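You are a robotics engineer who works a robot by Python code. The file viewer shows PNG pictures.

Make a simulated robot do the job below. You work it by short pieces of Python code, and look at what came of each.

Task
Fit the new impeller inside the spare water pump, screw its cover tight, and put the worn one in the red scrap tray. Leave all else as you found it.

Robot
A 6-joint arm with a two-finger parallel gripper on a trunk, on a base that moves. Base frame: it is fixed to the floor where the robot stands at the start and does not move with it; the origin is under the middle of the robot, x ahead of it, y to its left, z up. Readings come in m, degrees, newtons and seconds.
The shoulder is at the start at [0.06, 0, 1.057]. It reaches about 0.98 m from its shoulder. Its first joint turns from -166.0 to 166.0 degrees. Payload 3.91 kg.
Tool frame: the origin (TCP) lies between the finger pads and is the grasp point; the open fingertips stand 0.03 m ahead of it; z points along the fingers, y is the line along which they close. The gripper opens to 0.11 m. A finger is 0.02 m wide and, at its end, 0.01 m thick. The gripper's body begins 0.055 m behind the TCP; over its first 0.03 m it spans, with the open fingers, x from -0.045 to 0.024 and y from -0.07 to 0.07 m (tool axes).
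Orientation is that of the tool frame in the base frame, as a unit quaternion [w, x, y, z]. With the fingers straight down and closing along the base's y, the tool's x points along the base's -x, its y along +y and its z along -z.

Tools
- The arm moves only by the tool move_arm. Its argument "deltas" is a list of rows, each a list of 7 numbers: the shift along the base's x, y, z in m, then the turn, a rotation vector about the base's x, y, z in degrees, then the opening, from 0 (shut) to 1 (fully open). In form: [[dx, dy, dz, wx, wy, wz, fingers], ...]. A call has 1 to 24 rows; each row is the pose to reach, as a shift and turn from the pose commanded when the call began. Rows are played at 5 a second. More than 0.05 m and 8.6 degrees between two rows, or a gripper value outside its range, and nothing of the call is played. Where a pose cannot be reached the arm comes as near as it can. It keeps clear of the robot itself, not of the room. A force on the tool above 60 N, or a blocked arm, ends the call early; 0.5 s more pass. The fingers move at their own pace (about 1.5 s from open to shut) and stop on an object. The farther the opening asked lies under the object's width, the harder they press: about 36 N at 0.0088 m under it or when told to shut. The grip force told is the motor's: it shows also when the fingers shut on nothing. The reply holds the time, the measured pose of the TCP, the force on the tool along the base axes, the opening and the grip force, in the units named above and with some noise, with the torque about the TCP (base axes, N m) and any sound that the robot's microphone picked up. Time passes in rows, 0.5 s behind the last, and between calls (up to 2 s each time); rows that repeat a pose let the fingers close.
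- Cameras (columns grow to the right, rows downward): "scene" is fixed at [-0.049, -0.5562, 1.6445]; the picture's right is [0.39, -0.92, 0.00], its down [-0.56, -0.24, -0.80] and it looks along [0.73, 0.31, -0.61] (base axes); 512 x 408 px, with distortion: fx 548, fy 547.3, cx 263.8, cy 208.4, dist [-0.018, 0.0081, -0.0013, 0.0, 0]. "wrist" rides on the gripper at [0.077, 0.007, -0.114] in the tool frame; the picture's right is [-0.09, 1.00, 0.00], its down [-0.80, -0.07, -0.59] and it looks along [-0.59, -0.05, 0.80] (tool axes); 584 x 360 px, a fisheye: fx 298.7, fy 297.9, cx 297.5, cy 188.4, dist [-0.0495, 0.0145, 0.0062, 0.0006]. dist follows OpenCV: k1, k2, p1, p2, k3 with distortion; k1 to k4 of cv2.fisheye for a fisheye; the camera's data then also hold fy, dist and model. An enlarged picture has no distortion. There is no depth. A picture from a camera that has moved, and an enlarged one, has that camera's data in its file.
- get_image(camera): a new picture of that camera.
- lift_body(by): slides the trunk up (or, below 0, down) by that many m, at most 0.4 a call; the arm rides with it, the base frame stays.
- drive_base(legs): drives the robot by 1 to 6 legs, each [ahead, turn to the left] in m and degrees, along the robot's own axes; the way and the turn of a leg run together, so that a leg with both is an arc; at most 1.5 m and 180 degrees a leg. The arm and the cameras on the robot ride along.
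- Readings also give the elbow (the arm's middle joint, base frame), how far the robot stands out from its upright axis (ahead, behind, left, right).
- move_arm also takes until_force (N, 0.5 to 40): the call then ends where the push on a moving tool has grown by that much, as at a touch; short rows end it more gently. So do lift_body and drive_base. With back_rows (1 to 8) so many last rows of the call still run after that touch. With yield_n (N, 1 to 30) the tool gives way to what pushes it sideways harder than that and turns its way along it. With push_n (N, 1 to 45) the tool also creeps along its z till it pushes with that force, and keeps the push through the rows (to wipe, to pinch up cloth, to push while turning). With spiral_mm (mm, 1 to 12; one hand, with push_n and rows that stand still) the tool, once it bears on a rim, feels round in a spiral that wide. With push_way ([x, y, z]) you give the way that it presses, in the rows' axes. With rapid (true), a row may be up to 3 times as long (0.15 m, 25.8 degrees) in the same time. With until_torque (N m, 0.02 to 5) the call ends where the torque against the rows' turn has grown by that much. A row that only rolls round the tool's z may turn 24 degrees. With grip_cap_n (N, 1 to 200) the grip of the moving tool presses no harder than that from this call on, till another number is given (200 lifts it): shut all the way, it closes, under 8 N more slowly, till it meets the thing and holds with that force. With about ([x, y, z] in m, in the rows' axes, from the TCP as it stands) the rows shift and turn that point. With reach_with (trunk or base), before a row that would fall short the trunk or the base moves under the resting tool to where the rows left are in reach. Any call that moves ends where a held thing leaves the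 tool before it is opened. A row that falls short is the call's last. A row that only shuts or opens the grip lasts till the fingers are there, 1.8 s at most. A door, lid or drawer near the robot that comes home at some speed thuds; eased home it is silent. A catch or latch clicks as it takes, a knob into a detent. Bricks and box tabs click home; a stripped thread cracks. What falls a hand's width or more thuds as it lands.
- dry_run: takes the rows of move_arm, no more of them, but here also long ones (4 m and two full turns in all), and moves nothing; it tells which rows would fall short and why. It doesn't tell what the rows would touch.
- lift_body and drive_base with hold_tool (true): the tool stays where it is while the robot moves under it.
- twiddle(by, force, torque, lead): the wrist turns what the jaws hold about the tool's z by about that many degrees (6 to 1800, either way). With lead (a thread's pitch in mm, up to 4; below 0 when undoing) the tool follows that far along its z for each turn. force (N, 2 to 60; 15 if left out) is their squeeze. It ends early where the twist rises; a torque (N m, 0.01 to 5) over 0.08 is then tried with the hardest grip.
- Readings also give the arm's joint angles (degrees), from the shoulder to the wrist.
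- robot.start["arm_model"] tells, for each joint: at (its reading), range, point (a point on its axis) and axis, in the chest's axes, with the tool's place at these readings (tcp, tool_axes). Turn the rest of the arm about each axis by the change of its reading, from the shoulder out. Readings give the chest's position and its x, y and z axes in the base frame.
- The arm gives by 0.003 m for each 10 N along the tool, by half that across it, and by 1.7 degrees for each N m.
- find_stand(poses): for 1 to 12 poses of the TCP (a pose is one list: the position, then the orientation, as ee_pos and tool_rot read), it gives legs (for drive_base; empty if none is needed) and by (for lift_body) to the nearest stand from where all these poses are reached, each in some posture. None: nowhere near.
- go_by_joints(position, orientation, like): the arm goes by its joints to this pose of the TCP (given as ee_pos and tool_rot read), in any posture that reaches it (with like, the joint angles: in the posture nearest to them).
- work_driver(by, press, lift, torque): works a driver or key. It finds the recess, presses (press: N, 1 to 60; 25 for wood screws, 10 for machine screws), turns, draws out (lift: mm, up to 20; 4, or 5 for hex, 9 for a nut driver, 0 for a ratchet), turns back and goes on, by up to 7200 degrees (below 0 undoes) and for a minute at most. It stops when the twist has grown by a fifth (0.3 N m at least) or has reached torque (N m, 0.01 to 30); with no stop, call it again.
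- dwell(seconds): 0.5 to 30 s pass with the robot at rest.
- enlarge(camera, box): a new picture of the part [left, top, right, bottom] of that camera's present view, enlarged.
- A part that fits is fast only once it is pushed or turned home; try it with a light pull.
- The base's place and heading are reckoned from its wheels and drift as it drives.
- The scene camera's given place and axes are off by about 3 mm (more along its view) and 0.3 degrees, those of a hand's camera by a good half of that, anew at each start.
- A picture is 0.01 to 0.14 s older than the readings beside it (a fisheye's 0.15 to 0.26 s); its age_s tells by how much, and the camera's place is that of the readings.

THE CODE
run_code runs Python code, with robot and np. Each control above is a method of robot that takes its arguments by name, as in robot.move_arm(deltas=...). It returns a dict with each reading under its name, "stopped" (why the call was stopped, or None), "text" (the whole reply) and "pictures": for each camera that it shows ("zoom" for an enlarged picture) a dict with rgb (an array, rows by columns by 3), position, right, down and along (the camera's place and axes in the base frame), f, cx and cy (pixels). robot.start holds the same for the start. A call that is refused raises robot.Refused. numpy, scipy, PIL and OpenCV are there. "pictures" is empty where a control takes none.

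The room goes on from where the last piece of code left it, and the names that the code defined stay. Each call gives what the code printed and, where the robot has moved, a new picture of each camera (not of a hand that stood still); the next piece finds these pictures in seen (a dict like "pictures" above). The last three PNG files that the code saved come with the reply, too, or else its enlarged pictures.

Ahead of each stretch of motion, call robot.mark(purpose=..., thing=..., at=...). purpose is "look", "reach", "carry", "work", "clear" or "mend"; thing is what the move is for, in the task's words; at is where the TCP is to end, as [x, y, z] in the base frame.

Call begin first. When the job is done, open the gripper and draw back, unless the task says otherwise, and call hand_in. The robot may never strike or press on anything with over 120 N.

Request:
begin()

```text
The code runs in /workdir/runs/start0.
t: 0.0
ee_pos: [0.1241, -0.4351, 1.0249]
tool_rot: [0.0, 0.0, 1.0, -0.001]
ft_force: [1.1, 0.4, -0.7]
ft_torque: [-0.01, -0.01, -0.02]
opening: 0.1101
finger_force: 0.0
joint angles: [81.7, 13.5, 0.0, 116.1, 0.0, 50.4, -81.7]
elbow: [0.0799, -0.1272, 1.4354]
trunk travel left (down, up): [-0.482, 0.128]
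robot x, y, heading: [0.0039, -0.004, 0.3]
stands out: [0.26, 0.26, 0.263, 0.505]
chest position: [-0.0004, -0.0001, 1.0569]
chest axes: [[1.0, 0.0, 0.0], [0.0, 1.0, 0.0], [0.0, 0.0, 1.0]]
at 0 s; pictures: scene, wrist
```

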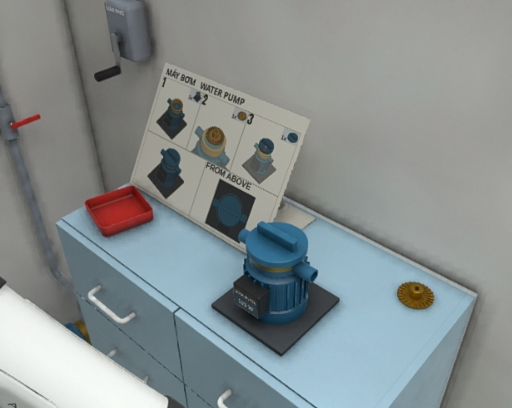

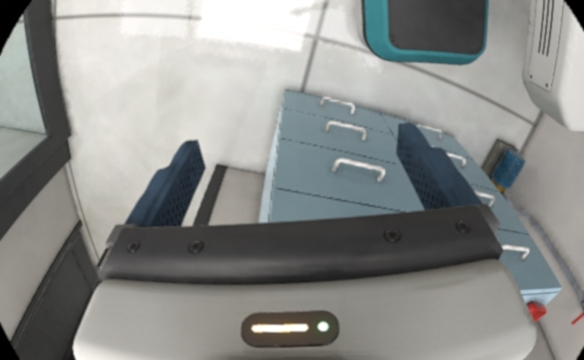

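```python
from PIL import Image
print(robot.start.keys())
print(robot.start['arm_model'])
for k,v in robot.start['pictures'].items():
    print(k,{a:b for a,b in v.items() if a!='rgb'})
def zoom(cam,box,name):
    r=robot.enlarge(camera=cam,box=box)
    p=r['pictures']['zoom']
    Image.fromarray(p['rgb']).save(name)
    print(name,p['rgb'].shape,{a:b for a,b in p.items() if a!='rgb'})
    return p
z1=zoom('scene',[125,55,315,255],'z1.png')
z2=zoom('scene',[200,205,350,365],'z2.png')
z3=zoom('scene',[375,255,460,335],'z3.png')
```

```text
dict_keys(['stopped', 'text', 't', 'ee_pos', 'tool_rot', 'ft_force', 'ft_torque', 'opening', 'finger_force', 'joint angles', 'elbow', 'trunk travel left (down, up)', 'robot x, y, heading', 'stands out', 'chest position', 'chest axes', 'pictures', 'arm_model'])
{'at': [81.67, 13.5, 0.0, 116.14, 0.0, 50.35, -81.68], 'range': [[-164.0, 164.0], [-84.0, 118.0], [0.0, 0.0], [2.0, 147.0], [-164.0, 164.0], [-115.0, 115.0], [-172.0, 172.0]], 'point': [[0.06, 0.0, -0.1598], [0.06, 0.0, 0.0002], [0.0641, -0.0277, 0.1168], [0.0789, -0.1287, 0.3803], [0.0956, -0.2428, 0.3339], [0.1236, -0.4345, 0.1733], [0.1236, -0.4345, 0.1033]], 'axis': [[0.0, 0.0, -1.0], [0.9895, 0.1448, 0.0], [0.0, 0.0, 0.0], [0.9895, 0.1448, 0.0], [0.1115, -0.762, -0.638], [0.9894, 0.1449, -0.0001], [-0.0001, -0.0001, -1.0]], 'slides': [False, False, False, False, False, False, False], 'tcp': [0.1236, -0.4345, -0.0317], 'tool_axes': [[-1.0, -0.0001, 0.0001], [-0.0001, 1.0, -0.0001], [-0.0001, -0.0001, -1.0]]}
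scene {'position': array([-0.049 , -0.5562,  1.6445]), 'right': array([ 0.3944, -0.919 ,  0.    ]), 'down': array([-0.5572, -0.2391, -0.7952]), 'along': array([ 0.7308,  0.3136, -0.6063]), 'f': 548.0, 'cx': 263.8, 'cy': 208.4, 'fy': 547.3, 'dist': array([-0.018 ,  0.0081, -0.0013,  0.    ,  0.    ]), 'model': 'radial', 'age_s': 0.094}
wrist {'position': array([ 0.0484, -0.4273,  1.1397]), 'right': array([ 8.780e-02,  9.961e-01, -2.000e-04]), 'down': array([ 0.8017, -0.0705,  0.5935]), 'along': array([ 0.5912, -0.0523, -0.8048]), 'f': 298.7, 'cx': 297.5, 'cy': 188.4, 'fy': 297.9, 'dist': array([-0.0495,  0.0145,  0.0062,  0.0006]), 'model': 'fisheye', 'age_s': 0.161}
z1.png (410, 512, 3) {'position': array([-0.049 , -0.5562,  1.6445]), 'right': array([ 0.3944, -0.919 ,  0.    ]), 'down': array([-0.5572, -0.2391, -0.7952]), 'along': array([ 0.7308,  0.3136, -0.6063]), 'f': 1119.5, 'cx': 345.6, 'cy': 314.0, 'age_s': 0.094}
z2.png (410, 512, 3) {'position': array([-0.049 , -0.5562,  1.6445]), 'right': array([ 0.3944, -0.919 ,  0.    ]), 'down': array([-0.5572, -0.2391, -0.7952]), 'along': array([ 0.7308,  0.3136, -0.6063]), 'f': 1396.5, 'cx': 227.2, 'cy': 8.6, 'age_s': 0.094}
z3.png (410, 512, 3) {'position': array([-0.049 , -0.5562,  1.6445]), 'right': array([ 0.3944, -0.919 ,  0.    ]), 'down': array([-0.5572, -0.2391, -0.7952]), 'along': array([ 0.7308,  0.3136, -0.6063]), 'f': 2784.3, 'cx': -527.1, 'cy': -237.7, 'age_s': 0.094}
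at 0 s; pictures: z1.png, z2.png, z3.png
```

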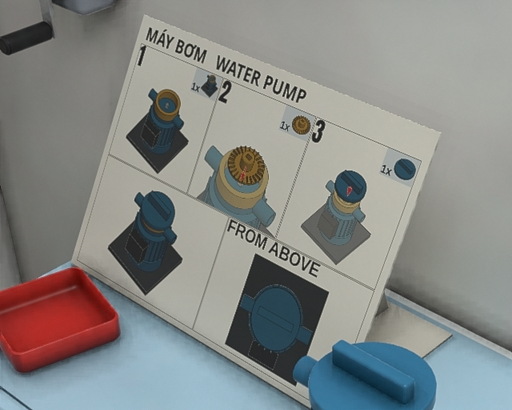

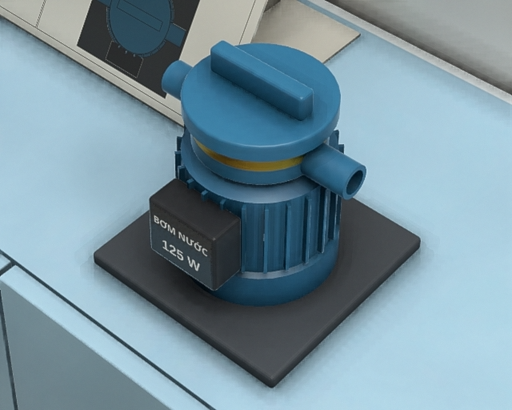

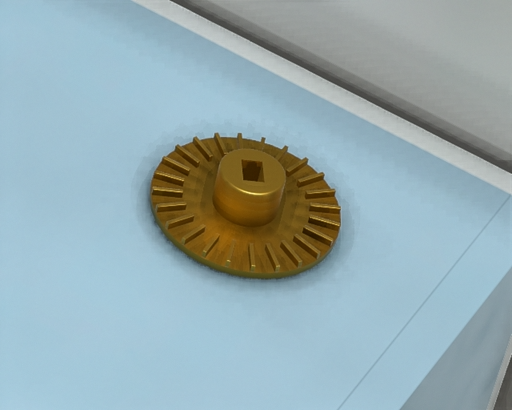

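```python
z4=zoom('scene',[150,85,215,150],'z4.png')
z5=zoom('scene',[185,105,255,175],'z5.png')
z6=zoom('scene',[235,120,305,190],'z6.png')
```

```text
z4.png (410, 512, 3) {'position': array([-0.049 , -0.5562,  1.6445]), 'right': array([ 0.3944, -0.919 ,  0.    ]), 'down': array([-0.5572, -0.2391, -0.7952]), 'along': array([ 0.7308,  0.3136, -0.6063]), 'f': 3443.0, 'cx': 766.9, 'cy': 776.7, 'age_s': 0.094}
z5.png (410, 512, 3) {'position': array([-0.049 , -0.5562,  1.6445]), 'right': array([ 0.3944, -0.919 ,  0.    ]), 'down': array([-0.5572, -0.2391, -0.7952]), 'along': array([ 0.7308,  0.3136, -0.6063]), 'f': 3201.5, 'cx': 512.1, 'cy': 604.8, 'age_s': 0.094}
z6.png (410, 512, 3) {'position': array([-0.049 , -0.5562,  1.6445]), 'right': array([ 0.3944, -0.919 ,  0.    ]), 'down': array([-0.5572, -0.2391, -0.7952]), 'along': array([ 0.7308,  0.3136, -0.6063]), 'f': 3201.5, 'cx': 219.6, 'cy': 517.1, 'age_s': 0.094}
at 0 s; pictures: z4.png, z5.png, z6.png
```

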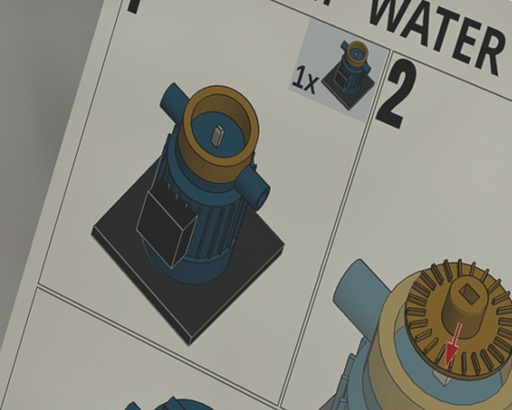

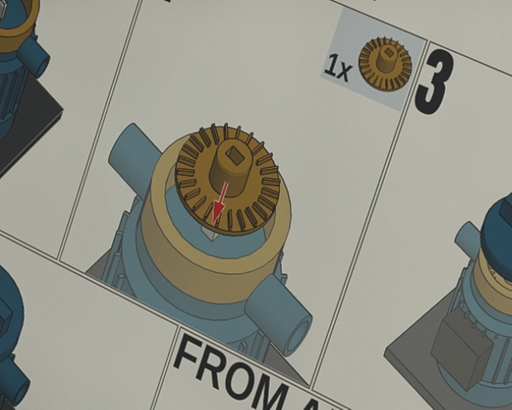

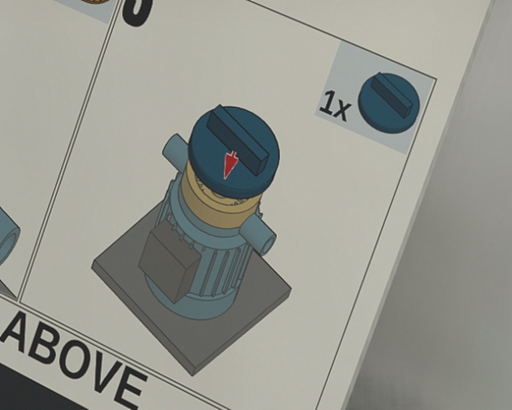

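```python
import cv2
from scipy.spatial.transform import Rotation as Rot
def ray(p,u,v):
    f=p['f']; fy=p.get('fy',f)
    K=np.array([[f,0,p['cx']],[0,fy,p['cy']],[0,0,1.]])
    pt=np.array([[[u,v]]],float)
    m=p.get('model')
    if m=='fisheye':
        x,y=cv2.fisheye.undistortPoints(pt,K,np.array(p['dist'],float))[0,0]
    elif m=='radial':
        x,y=cv2.undistortPoints(pt,K,np.array(p['dist'],float))[0,0]
    else:
        x,y=(u-p['cx'])/f,(v-p['cy'])/fy
    d=x*np.array(p['right'])+y*np.array(p['down'])+np.array(p['along'])
    return np.array(p['position']),d/np.linalg.norm(d)
def onz(p,u,v,z):
    o,d=ray(p,u,v); return o+d*(z-o[2])/d[2]
def proj(p,X):
    X=np.atleast_2d(X)-np.array(p['position'])
    C=np.stack([X@p['right'],X@p['down'],X@p['along']],1)
    f=p['f']; fy=p.get('fy',f)
    K=np.array([[f,0,p['cx']],[0,fy,p['cy']],[0,0,1.]])
    m=p.get('model')
    if m=='fisheye':
        return cv2.fisheye.projectPoints(C[None],np.zeros(3),np.zeros(3),K,np.array(p['dist'],float))[0][0]
    d=np.array(p['dist'],float) if m=='radial' else np.zeros(5)
    return cv2.projectPoints(C,np.zeros(3),np.zeros(3),K,d)[0][:,0]
def tri(obs):
    A=np.zeros((3,3));b=np.zeros(3);rs=[]
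    for p,u,v in obs:
        o,d=ray(p,u,v);M=np.eye(3)-np.outer(d,d);A+=M;b+=M@o;rs.append((o,M))
    X=np.linalg.solve(A,b)
    return X,[float(np.linalg.norm(M@(X-o))) for o,M in rs]
np.set_printoptions(precision=4,suppress=True)
S0=robot.start['pictures']['scene'];W0=robot.start['pictures']['wrist']
print(tri([(S0,56,223),(W0,559,290)]))
z7=zoom('wrist',[470,215,584,340],'z7.png')
z8=zoom('scene',[45,170,185,340],'z8.png')
z9=zoom('wrist',[250,70,450,230],'z9.png')
```

```text
(array([0.6446, 0.2413, 0.8787]), [0.00472287472921394, 0.004722874729213627])
z7.png (584, 584, 3) {'position': array([ 0.0484, -0.4273,  1.1397]), 'right': array([ 0.0878,  0.9961, -0.0002]), 'down': array([ 0.8017, -0.0705,  0.5935]), 'along': array([ 0.5912, -0.0523, -0.8048]), 'f': 515.4, 'cx': -343.8, 'cy': 19.1, 'age_s': 0.161}
z8.png (410, 512, 3) {'position': array([-0.049 , -0.5562,  1.6445]), 'right': array([ 0.3944, -0.919 ,  0.    ]), 'down': array([-0.5572, -0.2391, -0.7952]), 'along': array([ 0.7308,  0.3136, -0.6063]), 'f': 1313.4, 'cx': 613.6, 'cy': 92.0, 'age_s': 0.094}
z9.png (584, 584, 3) {'position': array([ 0.0484, -0.4273,  1.1397]), 'right': array([ 0.0878,  0.9961, -0.0002]), 'down': array([ 0.8017, -0.0705,  0.5935]), 'along': array([ 0.5912, -0.0523, -0.8048]), 'f': 746.5, 'cx': 127.6, 'cy': 410.9, 'age_s': 0.161}
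at 0 s; pictures: z7.png, z8.png, z9.png
```

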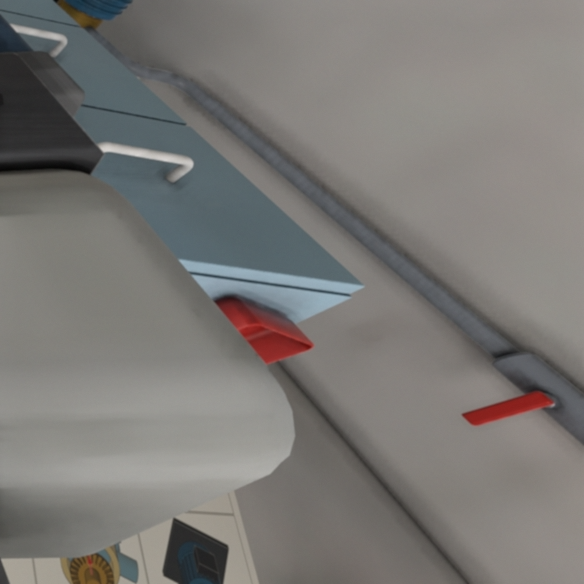

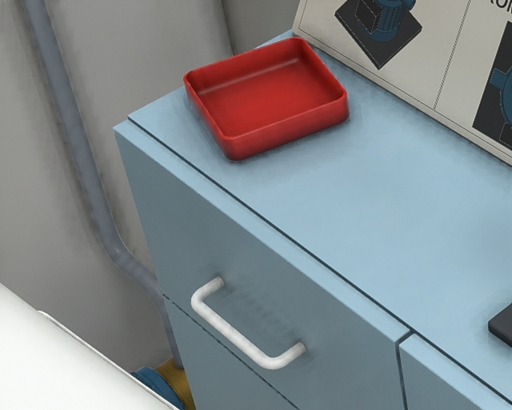

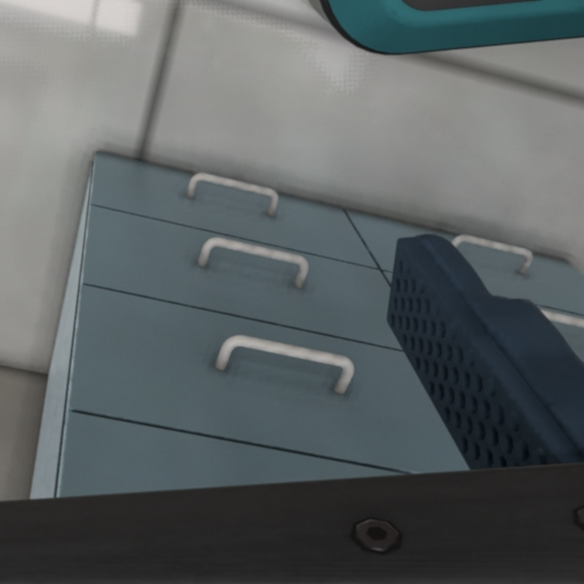

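```python
for a,b in [((113.5,127),(364,287)),((128,118),(352,295)),((220,283),(172,179)),((184,77),(313,346)),((163,293),(186,124))]:
    print(tri([(z8,*a),(z7,*b)]))
for zt in (0.86,0.88):
    print('zt',zt)
    for n,p,uv in [('corner FL',S0,(56,223)),('corner BR',S0,(477,296)),('front mid',S0,(177,310)),('imp',z3,(246,208)),('plate L',z2,(94,262)),('plate F',z2,(272,389)),('plate R',z2,(420,246)),('tray',S0,(120,216)),('card L',z1,(73,263)),('card R',z1,(310,408)),('right edge',z3,(405,410)),('BR',z3,(511,228))]:
        print(n,onz(p,*uv,zt))
```

```text
(array([0.642 , 0.2459, 0.8784]), [0.0003057654605094214, 0.00030576546050951555])
(array([0.6563, 0.2417, 0.8797]), [0.0005109542174830564, 0.0005109542174831873])
(array([0.5882, 0.1089, 0.7787]), [0.0004827569148085666, 0.00048275691480849137])
(array([0.6998, 0.2032, 0.9092]), [0.0001349718970661689, 0.0001349718970663475])
(array([0.642 , 0.2457, 0.6588]), [0.0001605453958902295, 0.0001605453958900652])
zt 0.86
corner FL [0.6582 0.2643 0.86  ]
corner BR [ 0.8006 -0.6455  0.86  ]
front mid [ 0.5383 -0.1246  0.86  ]
imp [ 0.7542 -0.5346  0.86  ]
plate L [ 0.5698 -0.1822  0.86  ]
plate F [ 0.5151 -0.3474  0.86  ]
plate R [ 0.6816 -0.4016  0.86  ]
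tray [0.738  0.1448 0.86  ]
card L [0.8595 0.1983 0.86  ]
card R [ 0.7336 -0.18    0.86  ]
right edge [ 0.6779 -0.6054  0.86  ]
BR [ 0.7836 -0.6295  0.86  ]
zt 0.88
corner FL [0.6402 0.2434 0.88  ]
corner BR [ 0.779  -0.6433  0.88  ]
front mid [ 0.5233 -0.1356  0.88  ]
imp [ 0.7338 -0.5352  0.88  ]
plate L [ 0.554  -0.1917  0.88  ]
plate F [ 0.5007 -0.3528  0.88  ]
plate R [ 0.663  -0.4056  0.88  ]
tray [0.7179 0.1269 0.88  ]
card L [0.8363 0.1791 0.88  ]
card R [ 0.7137 -0.1896  0.88  ]
right edge [ 0.6594 -0.6042  0.88  ]
BR [ 0.7624 -0.6276  0.88  ]
at 0 s; pictures: none, as the robot has not moved
```

```python
ZT=0.879
za=zoom('scene',[232,212,322,296],'za.png')
zb=zoom('scene',[390,273,442,317],'zb.png')
for z in np.arange(1.0,1.07,0.01):
    print(round(z,3),onz(z2,262,94,z), onz(z2,181,88,z),onz(z2,341,98,z))
```

```text
za.png (410, 512, 3) {'position': array([-0.049 , -0.5562,  1.6445]), 'right': array([ 0.3944, -0.919 ,  0.    ]), 'down': array([-0.5572, -0.2391, -0.7952]), 'along': array([ 0.7308,  0.3136, -0.6063]), 'f': 2663.2, 'cx': 191.7, 'cy': -17.5, 'age_s': 0.094}
zb.png (410, 512, 3) {'position': array([-0.049 , -0.5562,  1.6445]), 'right': array([ 0.3944, -0.919 ,  0.    ]), 'down': array([-0.5572, -0.2391, -0.7952]), 'along': array([ 0.7308,  0.3136, -0.6063]), 'f': 5070.6, 'cx': -1155.7, 'cy': -600.3, 'age_s': 0.094}
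1.0 [ 0.6463 -0.2845  1.    ] [ 0.6297 -0.2293  1.    ] [ 0.6642 -0.3371  1.    ]
1.01 [ 0.6355 -0.2887  1.01  ] [ 0.6192 -0.2344  1.01  ] [ 0.6531 -0.3405  1.01  ]
1.02 [ 0.6247 -0.2929  1.02  ] [ 0.6086 -0.2395  1.02  ] [ 0.6421 -0.3439  1.02  ]
1.03 [ 0.6139 -0.2972  1.03  ] [ 0.5981 -0.2446  1.03  ] [ 0.631  -0.3473  1.03  ]
1.04 [ 0.6031 -0.3014  1.04  ] [ 0.5876 -0.2496  1.04  ] [ 0.6199 -0.3507  1.04  ]
1.05 [ 0.5924 -0.3056  1.05  ] [ 0.577  -0.2547  1.05  ] [ 0.6089 -0.3541  1.05  ]
1.06 [ 0.5816 -0.3098  1.06  ] [ 0.5665 -0.2598  1.06  ] [ 0.5978 -0.3575  1.06  ]
1.07 [ 0.5708 -0.314   1.07  ] [ 0.556  -0.2648  1.07  ] [ 0.5867 -0.3609  1.07  ]
at 0 s; pictures: za.png, zb.png
```

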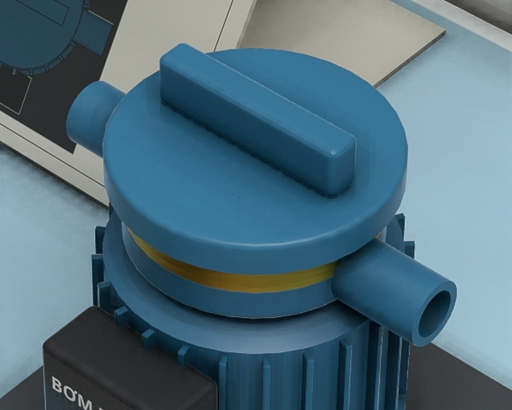

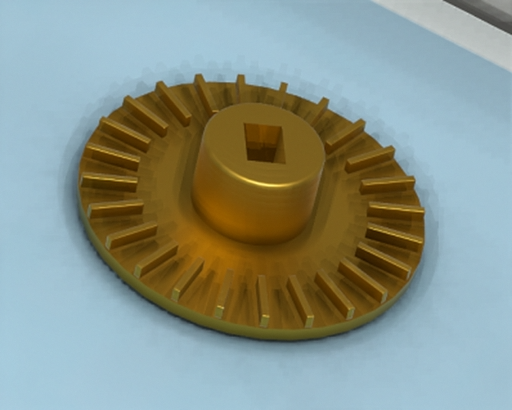

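```python
from scipy.optimize import least_squares
def circ(c,r,n=90):
    t=np.linspace(0,2*np.pi,n); return np.stack([c[0]+r*np.cos(t),c[1]+r*np.sin(t),np.full(n,c[2])],1)
def rect(c,a,b,ang):
    u=np.array([np.cos(np.radians(ang)),np.sin(np.radians(ang)),0]);v=np.array([-u[1],u[0],0]);c=np.array(c)
    P=[c+s*a/2*u+t*b/2*v for s,t in [(1,1),(1,-1),(-1,-1),(-1,1),(1,1)]]
    return np.concatenate([np.linspace(P[i],P[i+1],10) for i in range(4)])
def overlay(p,curves,name,s=2):
    im=cv2.resize(p['rgb'],None,fx=s,fy=s,interpolation=cv2.INTER_CUBIC).copy()
    cols=[(255,0,0),(0,255,0),(255,255,0),(255,0,255),(0,255,255),(255,255,255)]
    for i,c in enumerate(curves):
        q=(proj(p,c)+0.5)*s-0.5
        cv2.polylines(im,[np.round(q*16).astype(np.int32)],False,cols[i%6],1,cv2.LINE_AA,4)
    Image.fromarray(im).save(name)
def fitcirc(p,pts,z):
    P=np.array([onz(p,u,v,z) for u,v in pts])
    r=least_squares(lambda x:np.hypot(P[:,0]-x[0],P[:,1]-x[1])-x[2],[*P[:,:2].mean(0),0.03])
    return r.x,np.abs(r.fun).max()
for zp in (0.887,0.889):
    L,F,R_=[onz(z2,*uv,zp) for uv in [(93,255),(272,381),(421,238)]]
    print(L,F,R_,(L+R_)/2,np.linalg.norm(L-F),np.linalg.norm(R_-F),np.degrees(np.arctan2(*(L-F)[1::-1])),np.degrees(np.arctan2(*(R_-F)[1::-1])))
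for z in (1.02,1.025,1.03,1.035):
    print(z,fitcirc(za,[(104,140),(130,89),(240,48),(330,60),(385,100),(406,150),(380,210),(290,244),(200,236),(130,195)],z))
for z in (1.04,1.045,1.05):
    B=np.array([onz(za,*uv,z) for uv in [(160,60),(183,43),(357,139),(332,160)]])
    print(z,B.mean(0),np.linalg.norm(B[0]-B[3]),np.linalg.norm(B[1]-B[2]),np.linalg.norm(B[0]-B[1]),np.linalg.norm(B[2]-B[3]),np.degrees(np.arctan2(*(B[0]+B[1]-B[2]-B[3])[1::-1])))
print('imp')
for z in (0.882,0.884):
    print(z,fitcirc(zb,[(79,185),(100,250),(160,300),(250,326),(340,321),(400,285),(423,235),(400,165),(300,96),(220,82),(140,98),(95,135)],z))
for z in (0.896,0.9,0.904):
    print(z,fitcirc(zb,[(202,138),(215,112),(255,102),(300,113),(325,148),(310,177),(270,185),(225,172)],z))
    B=np.array([onz(zb,*uv,z) for uv in [(244,122),(281,125),(286,164),(247,160)]])
    print(z,B.mean(0),np.linalg.norm(B[0]-B[3]),np.linalg.norm(B[1]-B[2]),np.linalg.norm(B[0]-B[1]),np.linalg.norm(B[2]-B[3]),np.degrees(np.arctan2(*(B[0]+B[1]-B[2]-B[3])[1::-1])))
```

```text
[ 0.5543 -0.1912  0.887 ] [ 0.5016 -0.3522  0.887 ] [ 0.6644 -0.4053  0.887 ] [ 0.6093 -0.2983  0.887 ] 0.16938712317854407 0.1711866912115698 71.89774061434244 -18.06533878786694
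[ 0.5527 -0.1922  0.889 ] [ 0.5002 -0.3528  0.889 ] [ 0.6625 -0.4057  0.889 ] [ 0.6076 -0.2989  0.889 ] 0.16893989645067997 0.17073471314896513 71.89774061434247 -18.065338787866903
1.02 (array([ 0.6262, -0.2917,  0.0541]), np.float64(0.0015440335712570766))
1.025 (array([ 0.6208, -0.2938,  0.0537]), np.float64(0.001531671412572641))
1.03 (array([ 0.6154, -0.2959,  0.0533]), np.float64(0.0015193092538991551))
1.035 (array([ 0.61  , -0.298 ,  0.0528]), np.float64(0.0015069470951698527))
1.04 [ 0.6259 -0.2914  1.04  ] 0.08099311068699737 0.08081418172879162 0.012836926816494702 0.014365734917278508 71.2873649668574
1.045 [ 0.6203 -0.2936  1.045 ] 0.0803231924844581 0.08014574350109276 0.012730748761767842 0.014246911634257137 71.2873649668574
1.05 [ 0.6148 -0.2958  1.05  ] 0.07965327428191882 0.07947730527339394 0.012624570707040856 0.01412808835123578 71.2873649668574
imp
0.882 (array([ 0.7338, -0.5342,  0.0347]), np.float64(0.0010228752997961527))
0.884 (array([ 0.7318, -0.5342,  0.0346]), np.float64(0.0010201923483826245))
0.896 (array([ 0.7374, -0.5341,  0.0122]), np.float64(0.000512651073165029))
0.896 [ 0.7376 -0.5343  0.896 ] 0.010885739468797723 0.011107416661928039 0.007447299250819937 0.007763172854770094 14.824474874034712
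0.9 (array([ 0.7332, -0.5343,  0.0121]), np.float64(0.0005099114548207193))
0.9 [ 0.7334 -0.5344  0.9   ] 0.010827565844382029 0.011048058389853614 0.007407500724429489 0.007721686293087992 14.824474874035122
0.904 (array([ 0.729 , -0.5344,  0.012 ]), np.float64(0.0005071718365052633))
0.904 [ 0.7292 -0.5345  0.904 ] 0.010769392219966416 0.010988700117779053 0.0073677021980389015 0.007680199731405813 14.824474874034616
at 0 s; pictures: none, as the robot has not moved
```

```python
BL=onz(z1,73,263,ZT+0.002);BM=onz(z1,290,396,ZT+0.002)
e=(BM-BL)/np.linalg.norm(BM-BL);print(BL,BM,np.degrees(np.arctan2(e[1],e[0])))
o,d=ray(z1,146,15);TL=o+d*((BL-o)@e)/(d@e);print('TL',TL)
o,d=ray(z1,440,132);TR=o+d*(TL[2]-o[2])/d[2];print('TR',TR,(TR-TL)/np.linalg.norm(TR-TL),np.linalg.norm(TR-TL))
BR=BL+(TR-TL);print('BR',BR)
PC=np.array([0.609,-0.2985])
for t in np.linspace(0,1,6):
    X=BR+(TR-BR)*t;print(X,np.linalg.norm(X[:2]-PC))
def Rpsi(psi): return Rot.from_euler('z',psi,degrees=True)*Rot.from_quat([0,1,0,0])
def quat(R):
    q=R.as_quat();return [float(q[3]),float(q[0]),float(q[1]),float(q[2])]
poses=[[0.609,-0.2985,1.05]+quat(Rpsi(-108)),[0.609,-0.2985,1.15]+quat(Rpsi(-18)),[0.733,-0.534,0.91]+quat(Rpsi(-30)),[0.733,-0.534,1.05]+quat(Rpsi(-30)),[0.72,0.127,0.93]+quat(Rpsi(0)),[0.64,-0.05,0.92]+quat(Rpsi(0))]
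r=robot.find_stand(poses=poses);print(r['text'])
for n,uv in [('a',(184,77)),('b',(301,38)),('c',(347,93)),('d',(229,138))]: print(n,onz(z8,*uv,0.909))
```

```text
[0.8351 0.1781 0.881 ] [ 0.7212 -0.1636  0.881 ] -108.43727543845159
TL [0.9777 0.1306 1.1447]
TR [ 0.8464 -0.2681  1.1447] [-0.313  -0.9498  0.    ] 0.41976164382110803
BR [ 0.7038 -0.2206  0.881 ]
[ 0.7038 -0.2206  0.881 ] 0.12268451518864963
[ 0.7323 -0.2301  0.9337] 0.14099269907497045
[ 0.7608 -0.2396  0.9865] 0.1628321092087215
[ 0.7893 -0.2491  1.0392] 0.18696939337180715
[ 0.8178 -0.2586  1.092 ] 0.21262341356921818
[ 0.8464 -0.2681  1.1447] 0.23930687748031138
legs: [[0.0, -56.3], [0.2704, 0.0], [0.0, 41.3]]
by: 0.1
a [0.7    0.2036 0.909 ]
b [0.7971 0.139  0.909 ]
c [0.7391 0.0497 0.909 ]
d [0.642  0.1099 0.909 ]
at 0 s; pictures: scene, wrist
```

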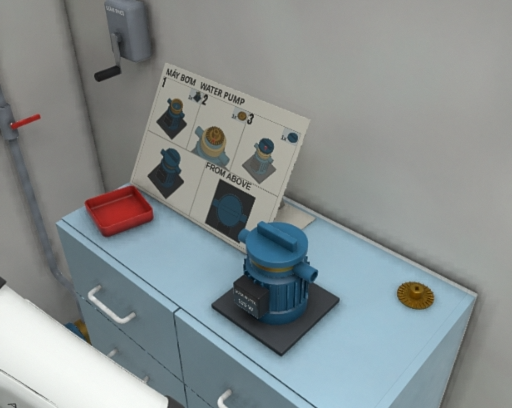

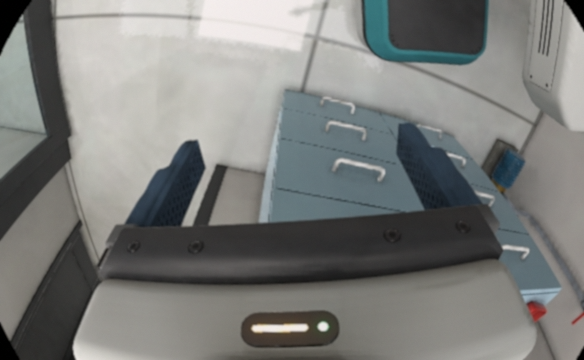

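```python
robot.mark(purpose="reach",thing="pump cover",at=[0.609,-0.2985,1.068])
r=robot.drive_base(legs=[[0.18,-18]])
print(r['text'])
last=r
```

```text
t: 2.1
ee_pos: [0.1609, -0.4722, 1.0253]
tool_rot: [0.0, 0.156, 0.988, 0.0]
ft_force: [0.1, 0.1, 0.2]
ft_torque: [-0.02, 0.01, -0.02]
opening: 0.1101
finger_force: 0.2
joint angles: [81.7, 13.5, 0.0, 116.1, 0.0, 50.4, -81.7]
elbow: [0.2149, -0.168, 1.4388]
trunk travel left (down, up): [-0.482, 0.128]
robot x, y, heading: [0.177, -0.0195, -17.7]
stands out: [0.26, 0.26, 0.263, 0.504]
chest position: [0.1785, -0.0207, 1.0568]
chest axes: [[0.9514, -0.3081, 0.0002], [0.3081, 0.9514, -0.0001], [-0.0002, 0.0001, 1.0]]
at 2 s; pictures: scene, wrist
```

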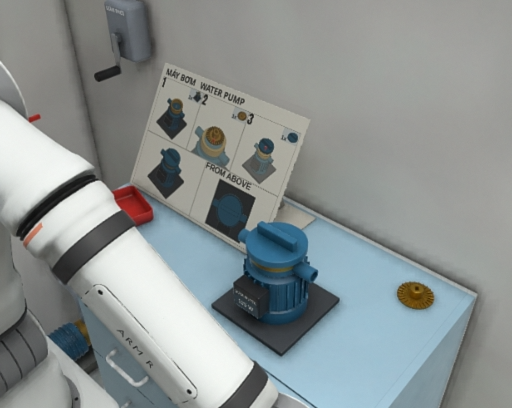

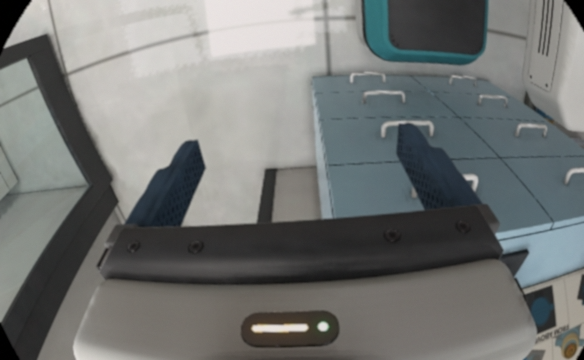

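```python
def Rof(r):
    q=r['tool_rot'];return Rot.from_quat([q[1],q[2],q[3],q[0]])
def psi_of(R):
    x=R.as_matrix()[:,0];return (np.degrees(np.arctan2(x[1],x[0]))-180+180)%360-180
def tilt_of(R): return R.as_matrix()[:2,2]*57.3
class C: pass
def sync(r):
    C.p=np.array(r['ee_pos'],float);C.R=Rof(r)
sync(last);C.g=1.0;C.psi=psi_of(C.R)
def brief(r):
    R=Rof(r)
    print('t',r['t'],'pos',np.array(r['ee_pos']),'psi %.1f'%psi_of(R),'tilt',tilt_of(R).round(2),'F',r['ft_force'],'T',r['ft_torque'],'open',r['opening'],'grip',r['finger_force'],'j',r['joint angles'],'stop',r['stopped'])
    for l in r['text'].split('\n'):
        if not l.startswith(('t:','ee_pos','tool_rot','ft_force','ft_torque','opening','finger_force','joint angles','elbow','trunk travel','robot x','stands out','chest ')): print('   >',l)
def rows_of(poses):
    rows=[]
    for p,R,g in poses:
        rows.append([*map(float,np.array(p)-C.p),*map(float,(R*C.R.inv()).as_rotvec(degrees=True)),float(g)])
    return rows
def play(poses,**kw):
    global last
    r=robot.move_arm(deltas=rows_of(poses),**kw);last=r
    if r['stopped']: sync(r)
    else: C.p=np.array(poses[-1][0],float);C.R=poses[-1][1]
    C.g=poses[-1][2]
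    m=psi_of(C.R);C.psi=m
    brief(r);return r
from scipy.interpolate import PchipInterpolator
def path(wps,step=0.04,astep=7.5,nmin=2,ease=True,g0=None):
    # wps: list of (pos,psi,g); smooth path from commanded pose
    P=np.array([[*C.p,C.psi,C.g if g0 is None else g0]]+[[*w[0],w[1],w[2]] for w in wps],float)
    seg=np.maximum(np.linalg.norm(np.diff(P[:,:3],axis=0),axis=1)/step,np.abs(np.diff(P[:,3]))/astep)+1e-6
    s=np.r_[0,np.cumsum(seg)];f=PchipInterpolator(s,P,axis=0)
    n=max(nmin,int(np.ceil(s[-1])))
    while True:
        t=np.arange(1,n+1)/n
        if ease: t=0.6*t+0.4*(3*t**2-2*t**3)
        Q=f(t*s[-1]);D=np.diff(np.vstack([P[0],Q]),axis=0)
        if np.linalg.norm(D[:,:3],axis=1).max()<=min(0.049,step*1.25) and np.abs(D[:,3]).max()<=astep*1.12: break
        n+=1
    return [(q[:3],Rpsi(q[3]),float(np.clip(q[4],0,1))) for q in Q]
ps=path([((0.40,-0.40,1.12),-62,0.75),((0.609,-0.2985,1.125),-108.5,0.5)])
print(len(ps));print(robot.dry_run(deltas=rows_of(ps))['text'])
```

```text
14
every row is in reach
at 2 s; pictures: scene, wrist
```

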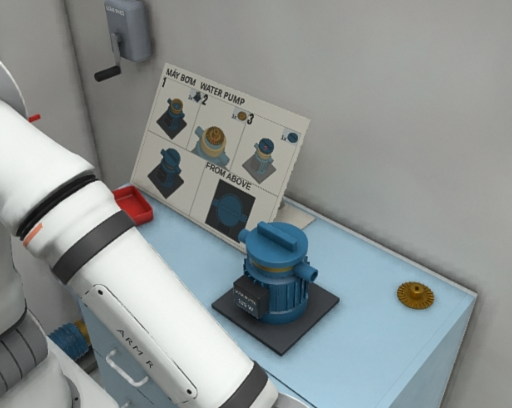

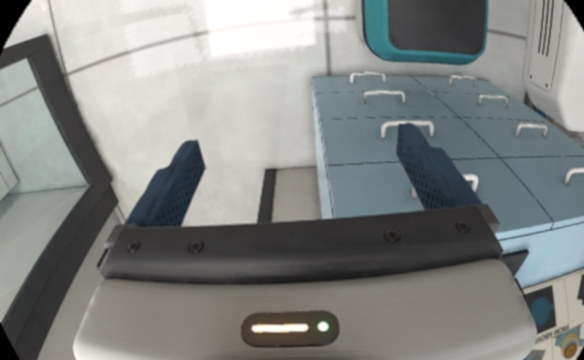

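```python
r=play(ps)
W1=robot.get_image(camera='wrist')['pictures']['wrist']
print({a:b for a,b in W1.items() if a!='rgb'})
w1=zoom('wrist',[210,30,390,210],'w1.png')
```

```text
t 5.8 pos [ 0.6087 -0.3001  1.1246] psi -108.6 tilt [0.09 0.07] F [-1.1, 0.6, 0.5] T [0.01, 0.01, -0.01] open 0.0547 grip 0.1 j [16.9, 9.2, 0.0, 104.8, 0.2, 66.0, 73.6] stop None
   > joints allow a turn about the tool's z of: [90.0, -240.0]
{'position': array([ 0.6408, -0.2285,  1.2396]), 'right': array([ 0.9176, -0.3976,  0.0006]), 'down': array([-0.3209, -0.7395,  0.5917]), 'along': array([-0.2348, -0.5432, -0.8061]), 'f': 298.7, 'cx': 297.5, 'cy': 188.4, 'fy': 297.9, 'dist': array([-0.0495,  0.0145,  0.0062,  0.0006]), 'model': 'fisheye', 'age_s': 0.181}
w1.png (584, 584, 3) {'position': array([ 0.6408, -0.2285,  1.2396]), 'right': array([ 0.9176, -0.3976,  0.0006]), 'down': array([-0.3209, -0.7395,  0.5917]), 'along': array([-0.2348, -0.5432, -0.8061]), 'f': 827.3, 'cx': 282.9, 'cy': 519.0, 'age_s': 0.181}
at 6 s; pictures: scene, wrist, w1.png
```

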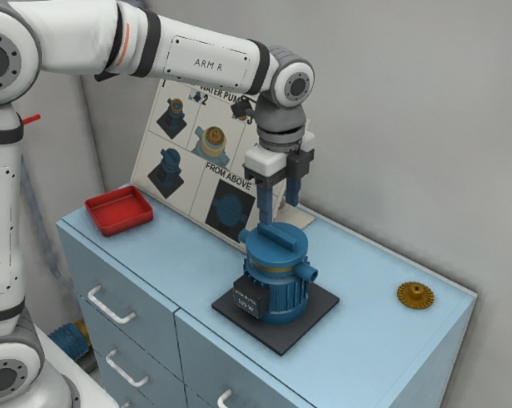

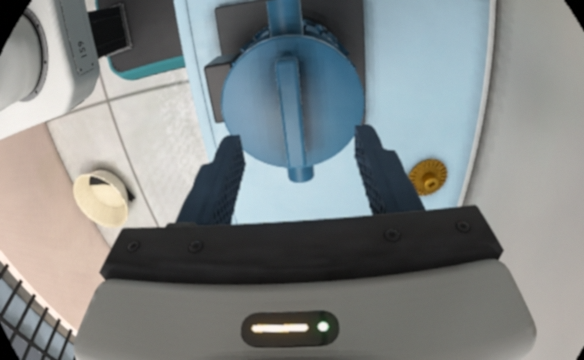

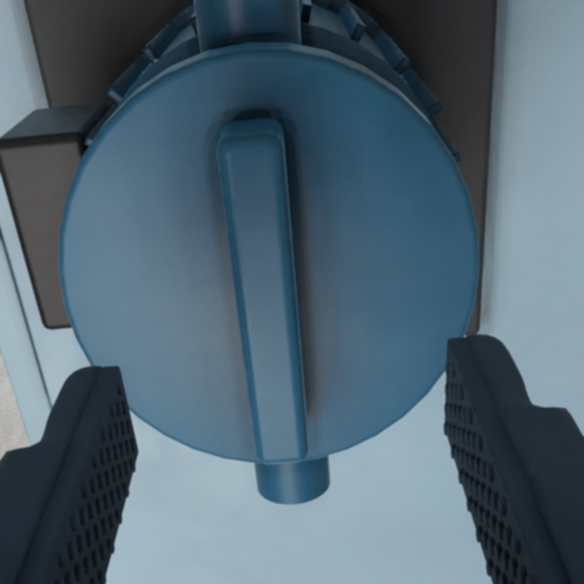

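```python
def edgefit(p,c,r,z,search=6,angs=None,sign=0,n=120):
    # refine a horizontal circle by image gradient along normals
    im=cv2.GaussianBlur(p['rgb'].astype(np.float32),(0,0),1.0)
    from scipy.ndimage import map_coordinates
    x=np.array([c[0],c[1],r])
    for it in range(3):
        t=np.radians(np.linspace(0,360,n,endpoint=False) if angs is None else angs)
        U=np.stack([np.cos(t),np.sin(t),0*t],1);c3=np.array([x[0],x[1],z])
        q=proj(p,c3+U*x[2]);q2=proj(p,c3+U*(x[2]+0.001));nn=q2-q;nn/=np.linalg.norm(nn,axis=1)[:,None]
        s=np.linspace(-search,search,search*8+1);pts=[]
        for a,b in zip(q,nn):
            xy=a+s[:,None]*b
            v=np.stack([map_coordinates(im[...,k],[xy[:,1],xy[:,0]],order=1) for k in range(3)],1)
            g=np.linalg.norm(np.gradient(v,axis=0),axis=1)
            pts.append(xy[g.argmax()])
        P=np.array([onz(p,*u,z) for u in pts])
        f=least_squares(lambda x:np.hypot(P[:,0]-x[0],P[:,1]-x[1])-x[2],x,loss='cauchy',f_scale=0.0003);x=f.x
    return x,np.median(np.abs(f.fun))
for z in (1.028,1.032,1.036):
    x,_=fitcirc(w1,[(60,260),(85,155),(170,70),(260,47),(370,78),(455,165),(479,270),(455,350),(390,425),(300,461),(200,450),(135,415),(75,340)],z)
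    print(z,x,edgefit(w1,x[:2],x[2],z))
for z in (1.05,1.055):
    B=np.array([onz(w1,*uv,z) for uv in [(218,140),(285,137),(307,458),(256,461)]])
    print(z,B.mean(0),np.linalg.norm(B[0]-B[3]),np.linalg.norm(B[1]-B[2]),np.linalg.norm(B[0]-B[1]),np.linalg.norm(B[2]-B[3]),np.degrees(np.arctan2(*(B[0]+B[1]-B[2]-B[3])[1::-1])))
print(onz(W1,428,177,0.883))
w1b=zoom('wrist',[400,147,460,207],'w1b.png')
s1=zoom('scene',[225,140,335,290],'s1.png')
overlay(s1,[rect([0.6087+0.9478*k*0.0274,-0.3001-0.319*k*0.0274,1.1246-0.03],0.02,0.0001,71.4) for k in (1,-1)]+[circ([0.609,-0.2985,1.036],0.053)],'o1.png')
```

```text
1.028 [ 0.6058 -0.2999  0.0547] (array([ 0.6063, -0.2996,  0.0552]), np.float64(0.0004300312573103614))
1.032 [ 0.6065 -0.2986  0.0536] (array([ 0.607 , -0.2983,  0.0541]), np.float64(0.00041635181250277223))
1.036 [ 0.6071 -0.2972  0.0526] (array([ 0.6076, -0.2969,  0.0531]), np.float64(0.0004119598118202221))
1.05 [ 0.6062 -0.2997  1.05  ] 0.08083853592112411 0.08044237951056965 0.014266250474816132 0.013806728165680213 71.04732323268702
1.055 [ 0.6072 -0.2978  1.055 ] 0.07870671799071478 0.07832100874288594 0.013890030789298851 0.013442626684517615 71.04732323268698
[ 0.7317 -0.5293  0.883 ]
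w1b.png (584, 584, 3) {'position': array([ 0.6408, -0.2285,  1.2396]), 'right': array([ 0.9176, -0.3976,  0.0006]), 'down': array([-0.3209, -0.7395,  0.5917]), 'along': array([-0.2348, -0.5432, -0.8061]), 'f': 2178.6, 'cx': -775.9, 'cy': 387.7, 'age_s': 0.181}
s1.png (410, 512, 3) {'position': array([-0.049 , -0.5562,  1.6445]), 'right': array([ 0.3944, -0.919 ,  0.    ]), 'down': array([-0.5572, -0.2391, -0.7952]), 'along': array([ 0.7308,  0.3136, -0.6063]), 'f': 1494.2, 'cx': 211.7, 'cy': 186.5, 'age_s': 0.047}
at 6 s; pictures: w1b.png, s1.png, o1.png
```

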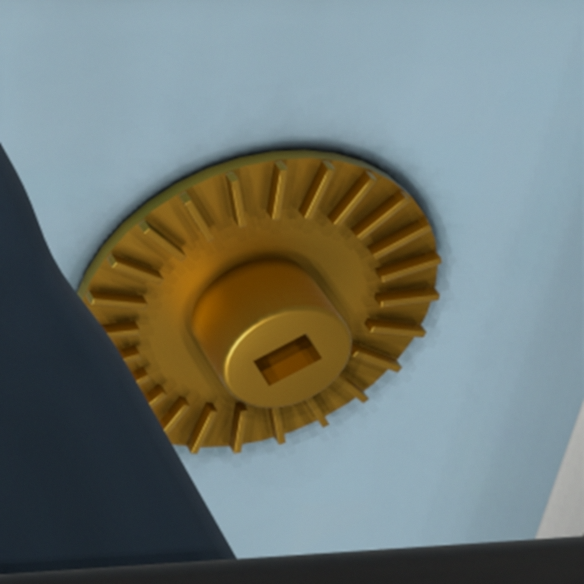

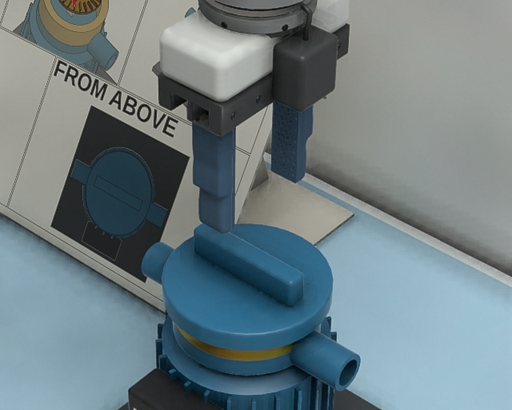

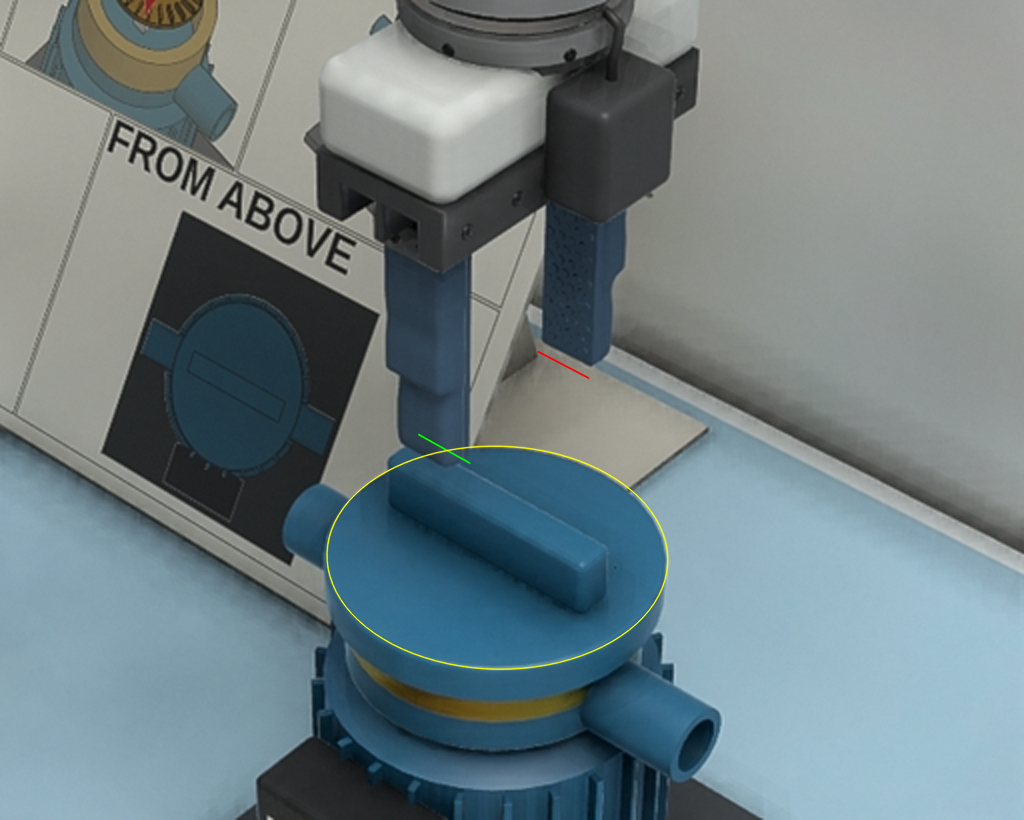

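```python
sync(last);C.psi=psi_of(C.R)
PC=np.array([0.6073,-0.2975])
robot.mark(purpose="reach",thing="pump cover",at=[*PC,1.070])
r=play(path([((*PC,1.070),-109,0.3)],step=0.015))
w2=zoom('wrist',[190,60,410,280],'w2.png')
s2=zoom('scene',[232,190,332,290],'s2.png')
```

```text
t 7.0 pos [ 0.6083 -0.2954  1.0703] psi -109.0 tilt [0.03 0.16] F [-0.9, 1.1, -0.1] T [-0.01, 0.0, 0.01] open 0.0325 grip 0.1 j [16.6, 11.9, 0.0, 110.4, 0.2, 57.8, 74.4] stop None
   > joints allow a turn about the tool's z of: [90.0, -240.0]
w2.png (584, 584, 3) {'position': array([ 0.6416, -0.225 ,  1.1853]), 'right': array([ 0.913 , -0.408 , -0.0006]), 'down': array([-0.3279, -0.7347,  0.5939]), 'along': array([-0.2427, -0.542 , -0.8046]), 'f': 693.1, 'cx': 284.4, 'cy': 345.8, 'age_s': 0.183}
s2.png (410, 512, 3) {'position': array([-0.049 , -0.5562,  1.6445]), 'right': array([ 0.3944, -0.919 ,  0.    ]), 'down': array([-0.5572, -0.2391, -0.7952]), 'along': array([ 0.7308,  0.3136, -0.6063]), 'f': 2240.0, 'cx': 181.4, 'cy': 75.2, 'age_s': 0.049}
at 7 s; pictures: scene, wrist, w2.png, s2.png
```

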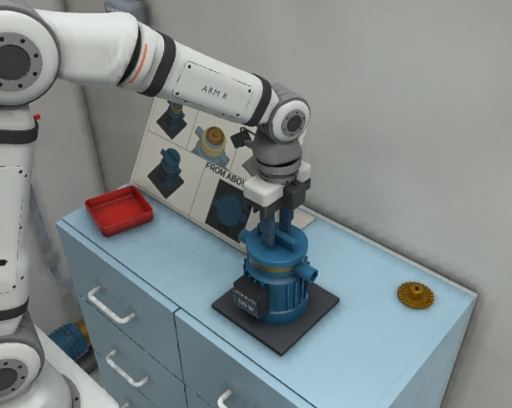

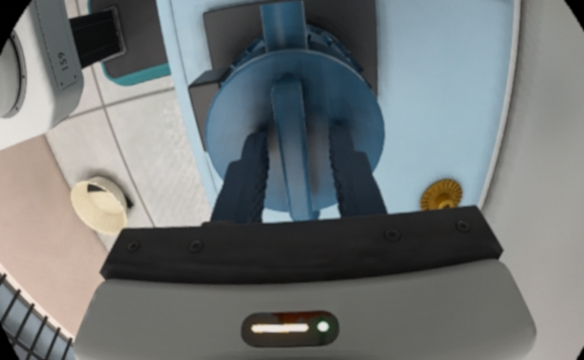

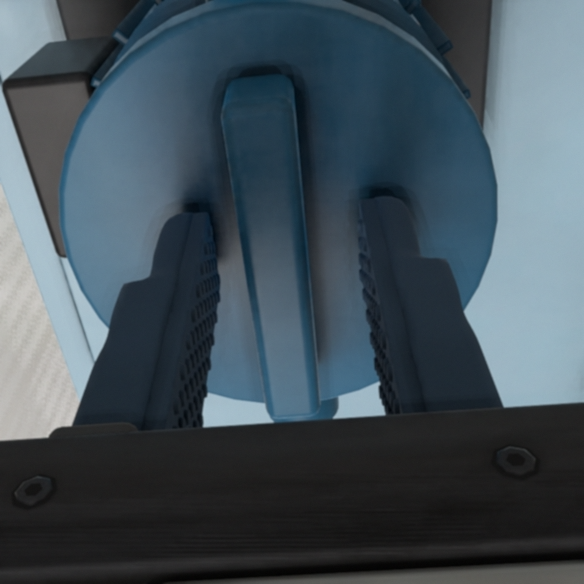

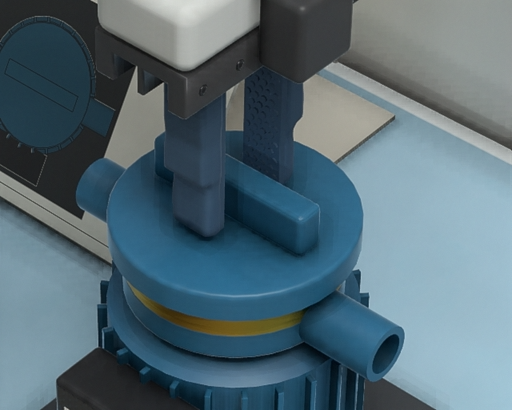

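```python
for i in range(4):
    g=robot.get_image(camera='wrist');print(g.keys() if i==0 else '',g.get('ee_pos'),g['pictures']['wrist']['position'],g['pictures']['wrist']['along'])
print(g['text'])
for z in (1.030,1.033,1.036,1.039):
    x,_=fitcirc(w2,[(62,200),(85,110),(160,25),(270,2),(380,22),(470,110),(497,210),(470,295),(365,387),(240,399),(100,320)],z)
    x1,_=fitcirc(w1,[(60,260),(85,155),(170,70),(260,47),(370,78),(455,165),(479,270),(455,350),(390,425),(300,461),(200,450),(135,415),(75,340)],z)
    print(z,x,x1)
for z in (1.05,1.053,1.056):
    B=np.array([onz(w2,*uv,z) for uv in [(221,108),(295,104),(320,412),(267,416)]])
    print(z,B.mean(0),np.linalg.norm(B[0]-B[3]),np.linalg.norm(B[1]-B[2]),np.linalg.norm(B[0]-B[1]),np.linalg.norm(B[2]-B[3]),np.degrees(np.arctan2(*(B[0]+B[1]-B[2]-B[3])[1::-1])))
Rm=Rof(last);pm=np.array(last['ee_pos'])
fy=[pm+Rm.apply([[0.01,k*0.01625,0.03],[-0.01,k*0.01625,0.03],[-0.01,k*0.01625,0.0],[0.01,k*0.01625,0.0],[0.01,k*0.01625,0.03]]) for k in (1,-1)]
overlay(w2,fy+[circ([*PC,1.035],0.053)],'o1.png')
```

```text
dict_keys(['stopped', 'text', 'taken', 'pictures']) None [ 0.6416 -0.225   1.1853] [-0.2427 -0.542  -0.8046]
 None [ 0.6416 -0.225   1.1853] [-0.2427 -0.542  -0.8046]
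 None [ 0.6416 -0.225   1.1853] [-0.2427 -0.542  -0.8046]
 None [ 0.6416 -0.225   1.1853] [-0.2427 -0.542  -0.8046]
taken
1.03 [ 0.6069 -0.2985  0.0539] [ 0.6061 -0.2993  0.0542]
1.033 [ 0.6075 -0.2971  0.0529] [ 0.6066 -0.2983  0.0534]
1.036 [ 0.6082 -0.2957  0.0518] [ 0.6071 -0.2972  0.0526]
1.039 [ 0.6089 -0.2943  0.0508] [ 0.6076 -0.2962  0.0518]
1.05 [ 0.6068 -0.2994  1.05  ] 0.08046776070737016 0.07978520952501345 0.014340192173431313 0.013926390912247443 71.27965178608395
1.053 [ 0.6075 -0.2978  1.053 ] 0.07868355315288306 0.07801613614308421 0.014022227823687727 0.013617601756765133 71.279651786084
1.056 [ 0.6083 -0.2961  1.056 ] 0.07689934559839583 0.07624706276115477 0.013704263473944267 0.013308812601282912 71.27965178608399
at 7 s; pictures: o1.png
```

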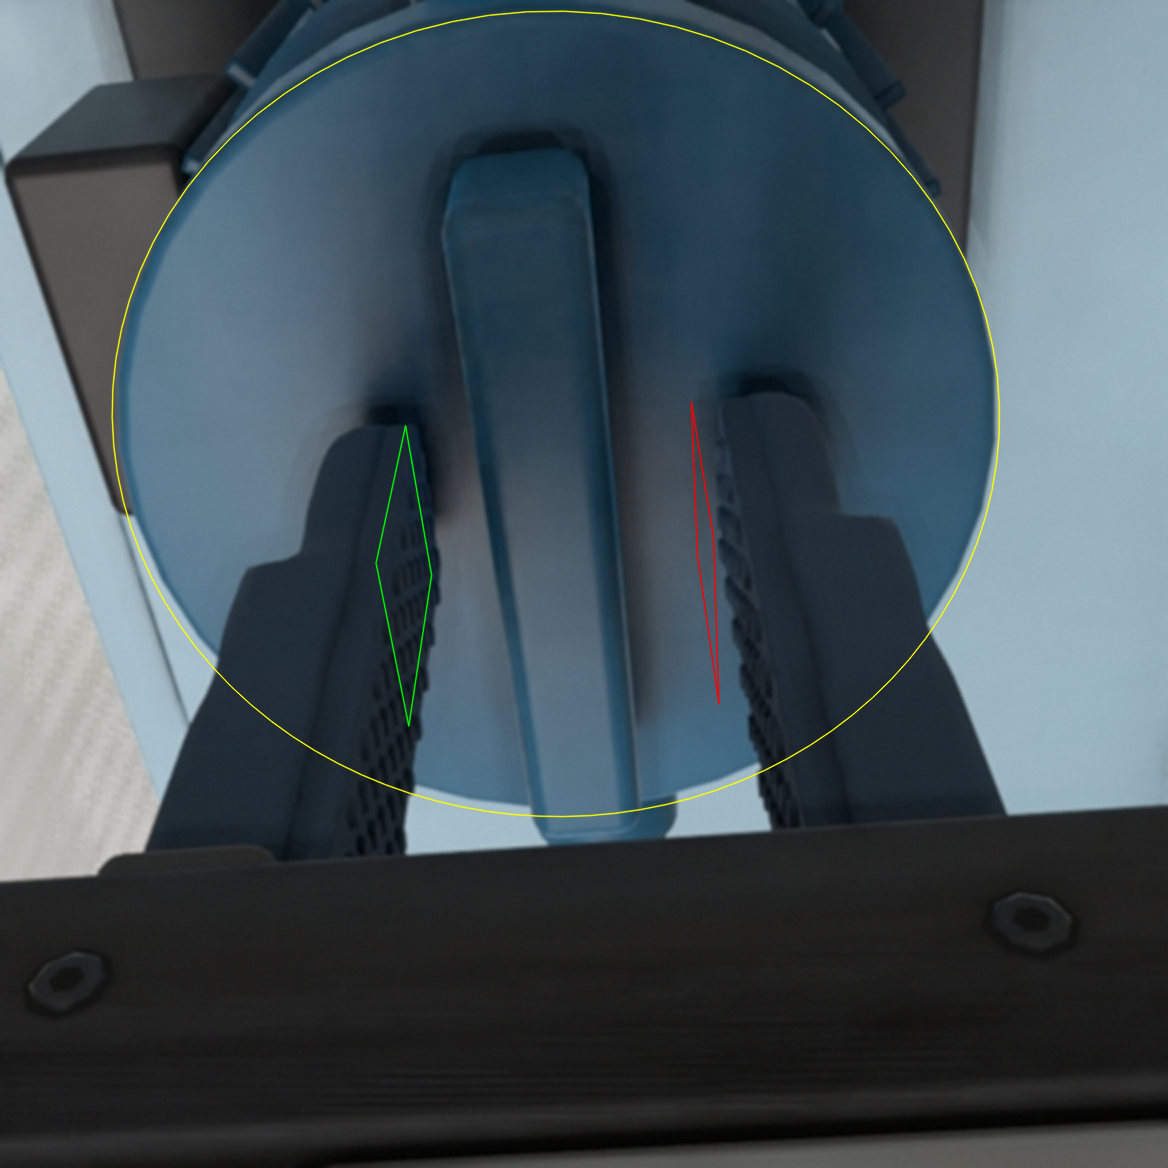

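```python
log=[]
def snap(name=None):
    p=robot.get_image(camera='wrist')['pictures']['wrist'];log.append((name,p,dict((k,v) for k,v in last.items() if k!='pictures'),C.p.copy(),C.R));return p
W2=snap('pregrasp')
C.p=np.array([0.6080,-0.2958,1.0703])
PC=np.array([0.6052,-0.2976])
T=np.array([*PC,1.0685])
robot.mark(purpose="reach",thing="pump cover",at=T.tolist())
r=play([(T,Rpsi(-108.8),0.22),(T,Rpsi(-108.8),0.0),(T,Rpsi(-108.8),0.0),(T,Rpsi(-108.8),0.0)])
W3=snap('gripped');w3=zoom('wrist',[190,30,410,250],'w3.png')
```

```text
t 8.3 pos [ 0.6053 -0.2978  1.0683] psi -108.6 tilt [-0.04  0.25] F [-1.6, 0.4, -0.4] T [-0.02, -0.23, 0.1] open 0.0138 grip 36.0 j [17.0, 11.9, 0.0, 110.6, 0.1, 57.6, 73.4] stop None
   > mean force: [-1.11, 0.28, 0.26]
   > joints allow a turn about the tool's z of: [90.0, -240.0]
w3.png (584, 584, 3) {'position': array([ 0.6386, -0.2259,  1.1836]), 'right': array([ 0.917 , -0.3988, -0.0009]), 'down': array([-0.3207, -0.739 ,  0.5924]), 'along': array([-0.2369, -0.543 , -0.8056]), 'f': 662.5, 'cx': 284.3, 'cy': 429.6, 'age_s': 0.185}
at 8 s; pictures: scene, wrist, w3.png
```

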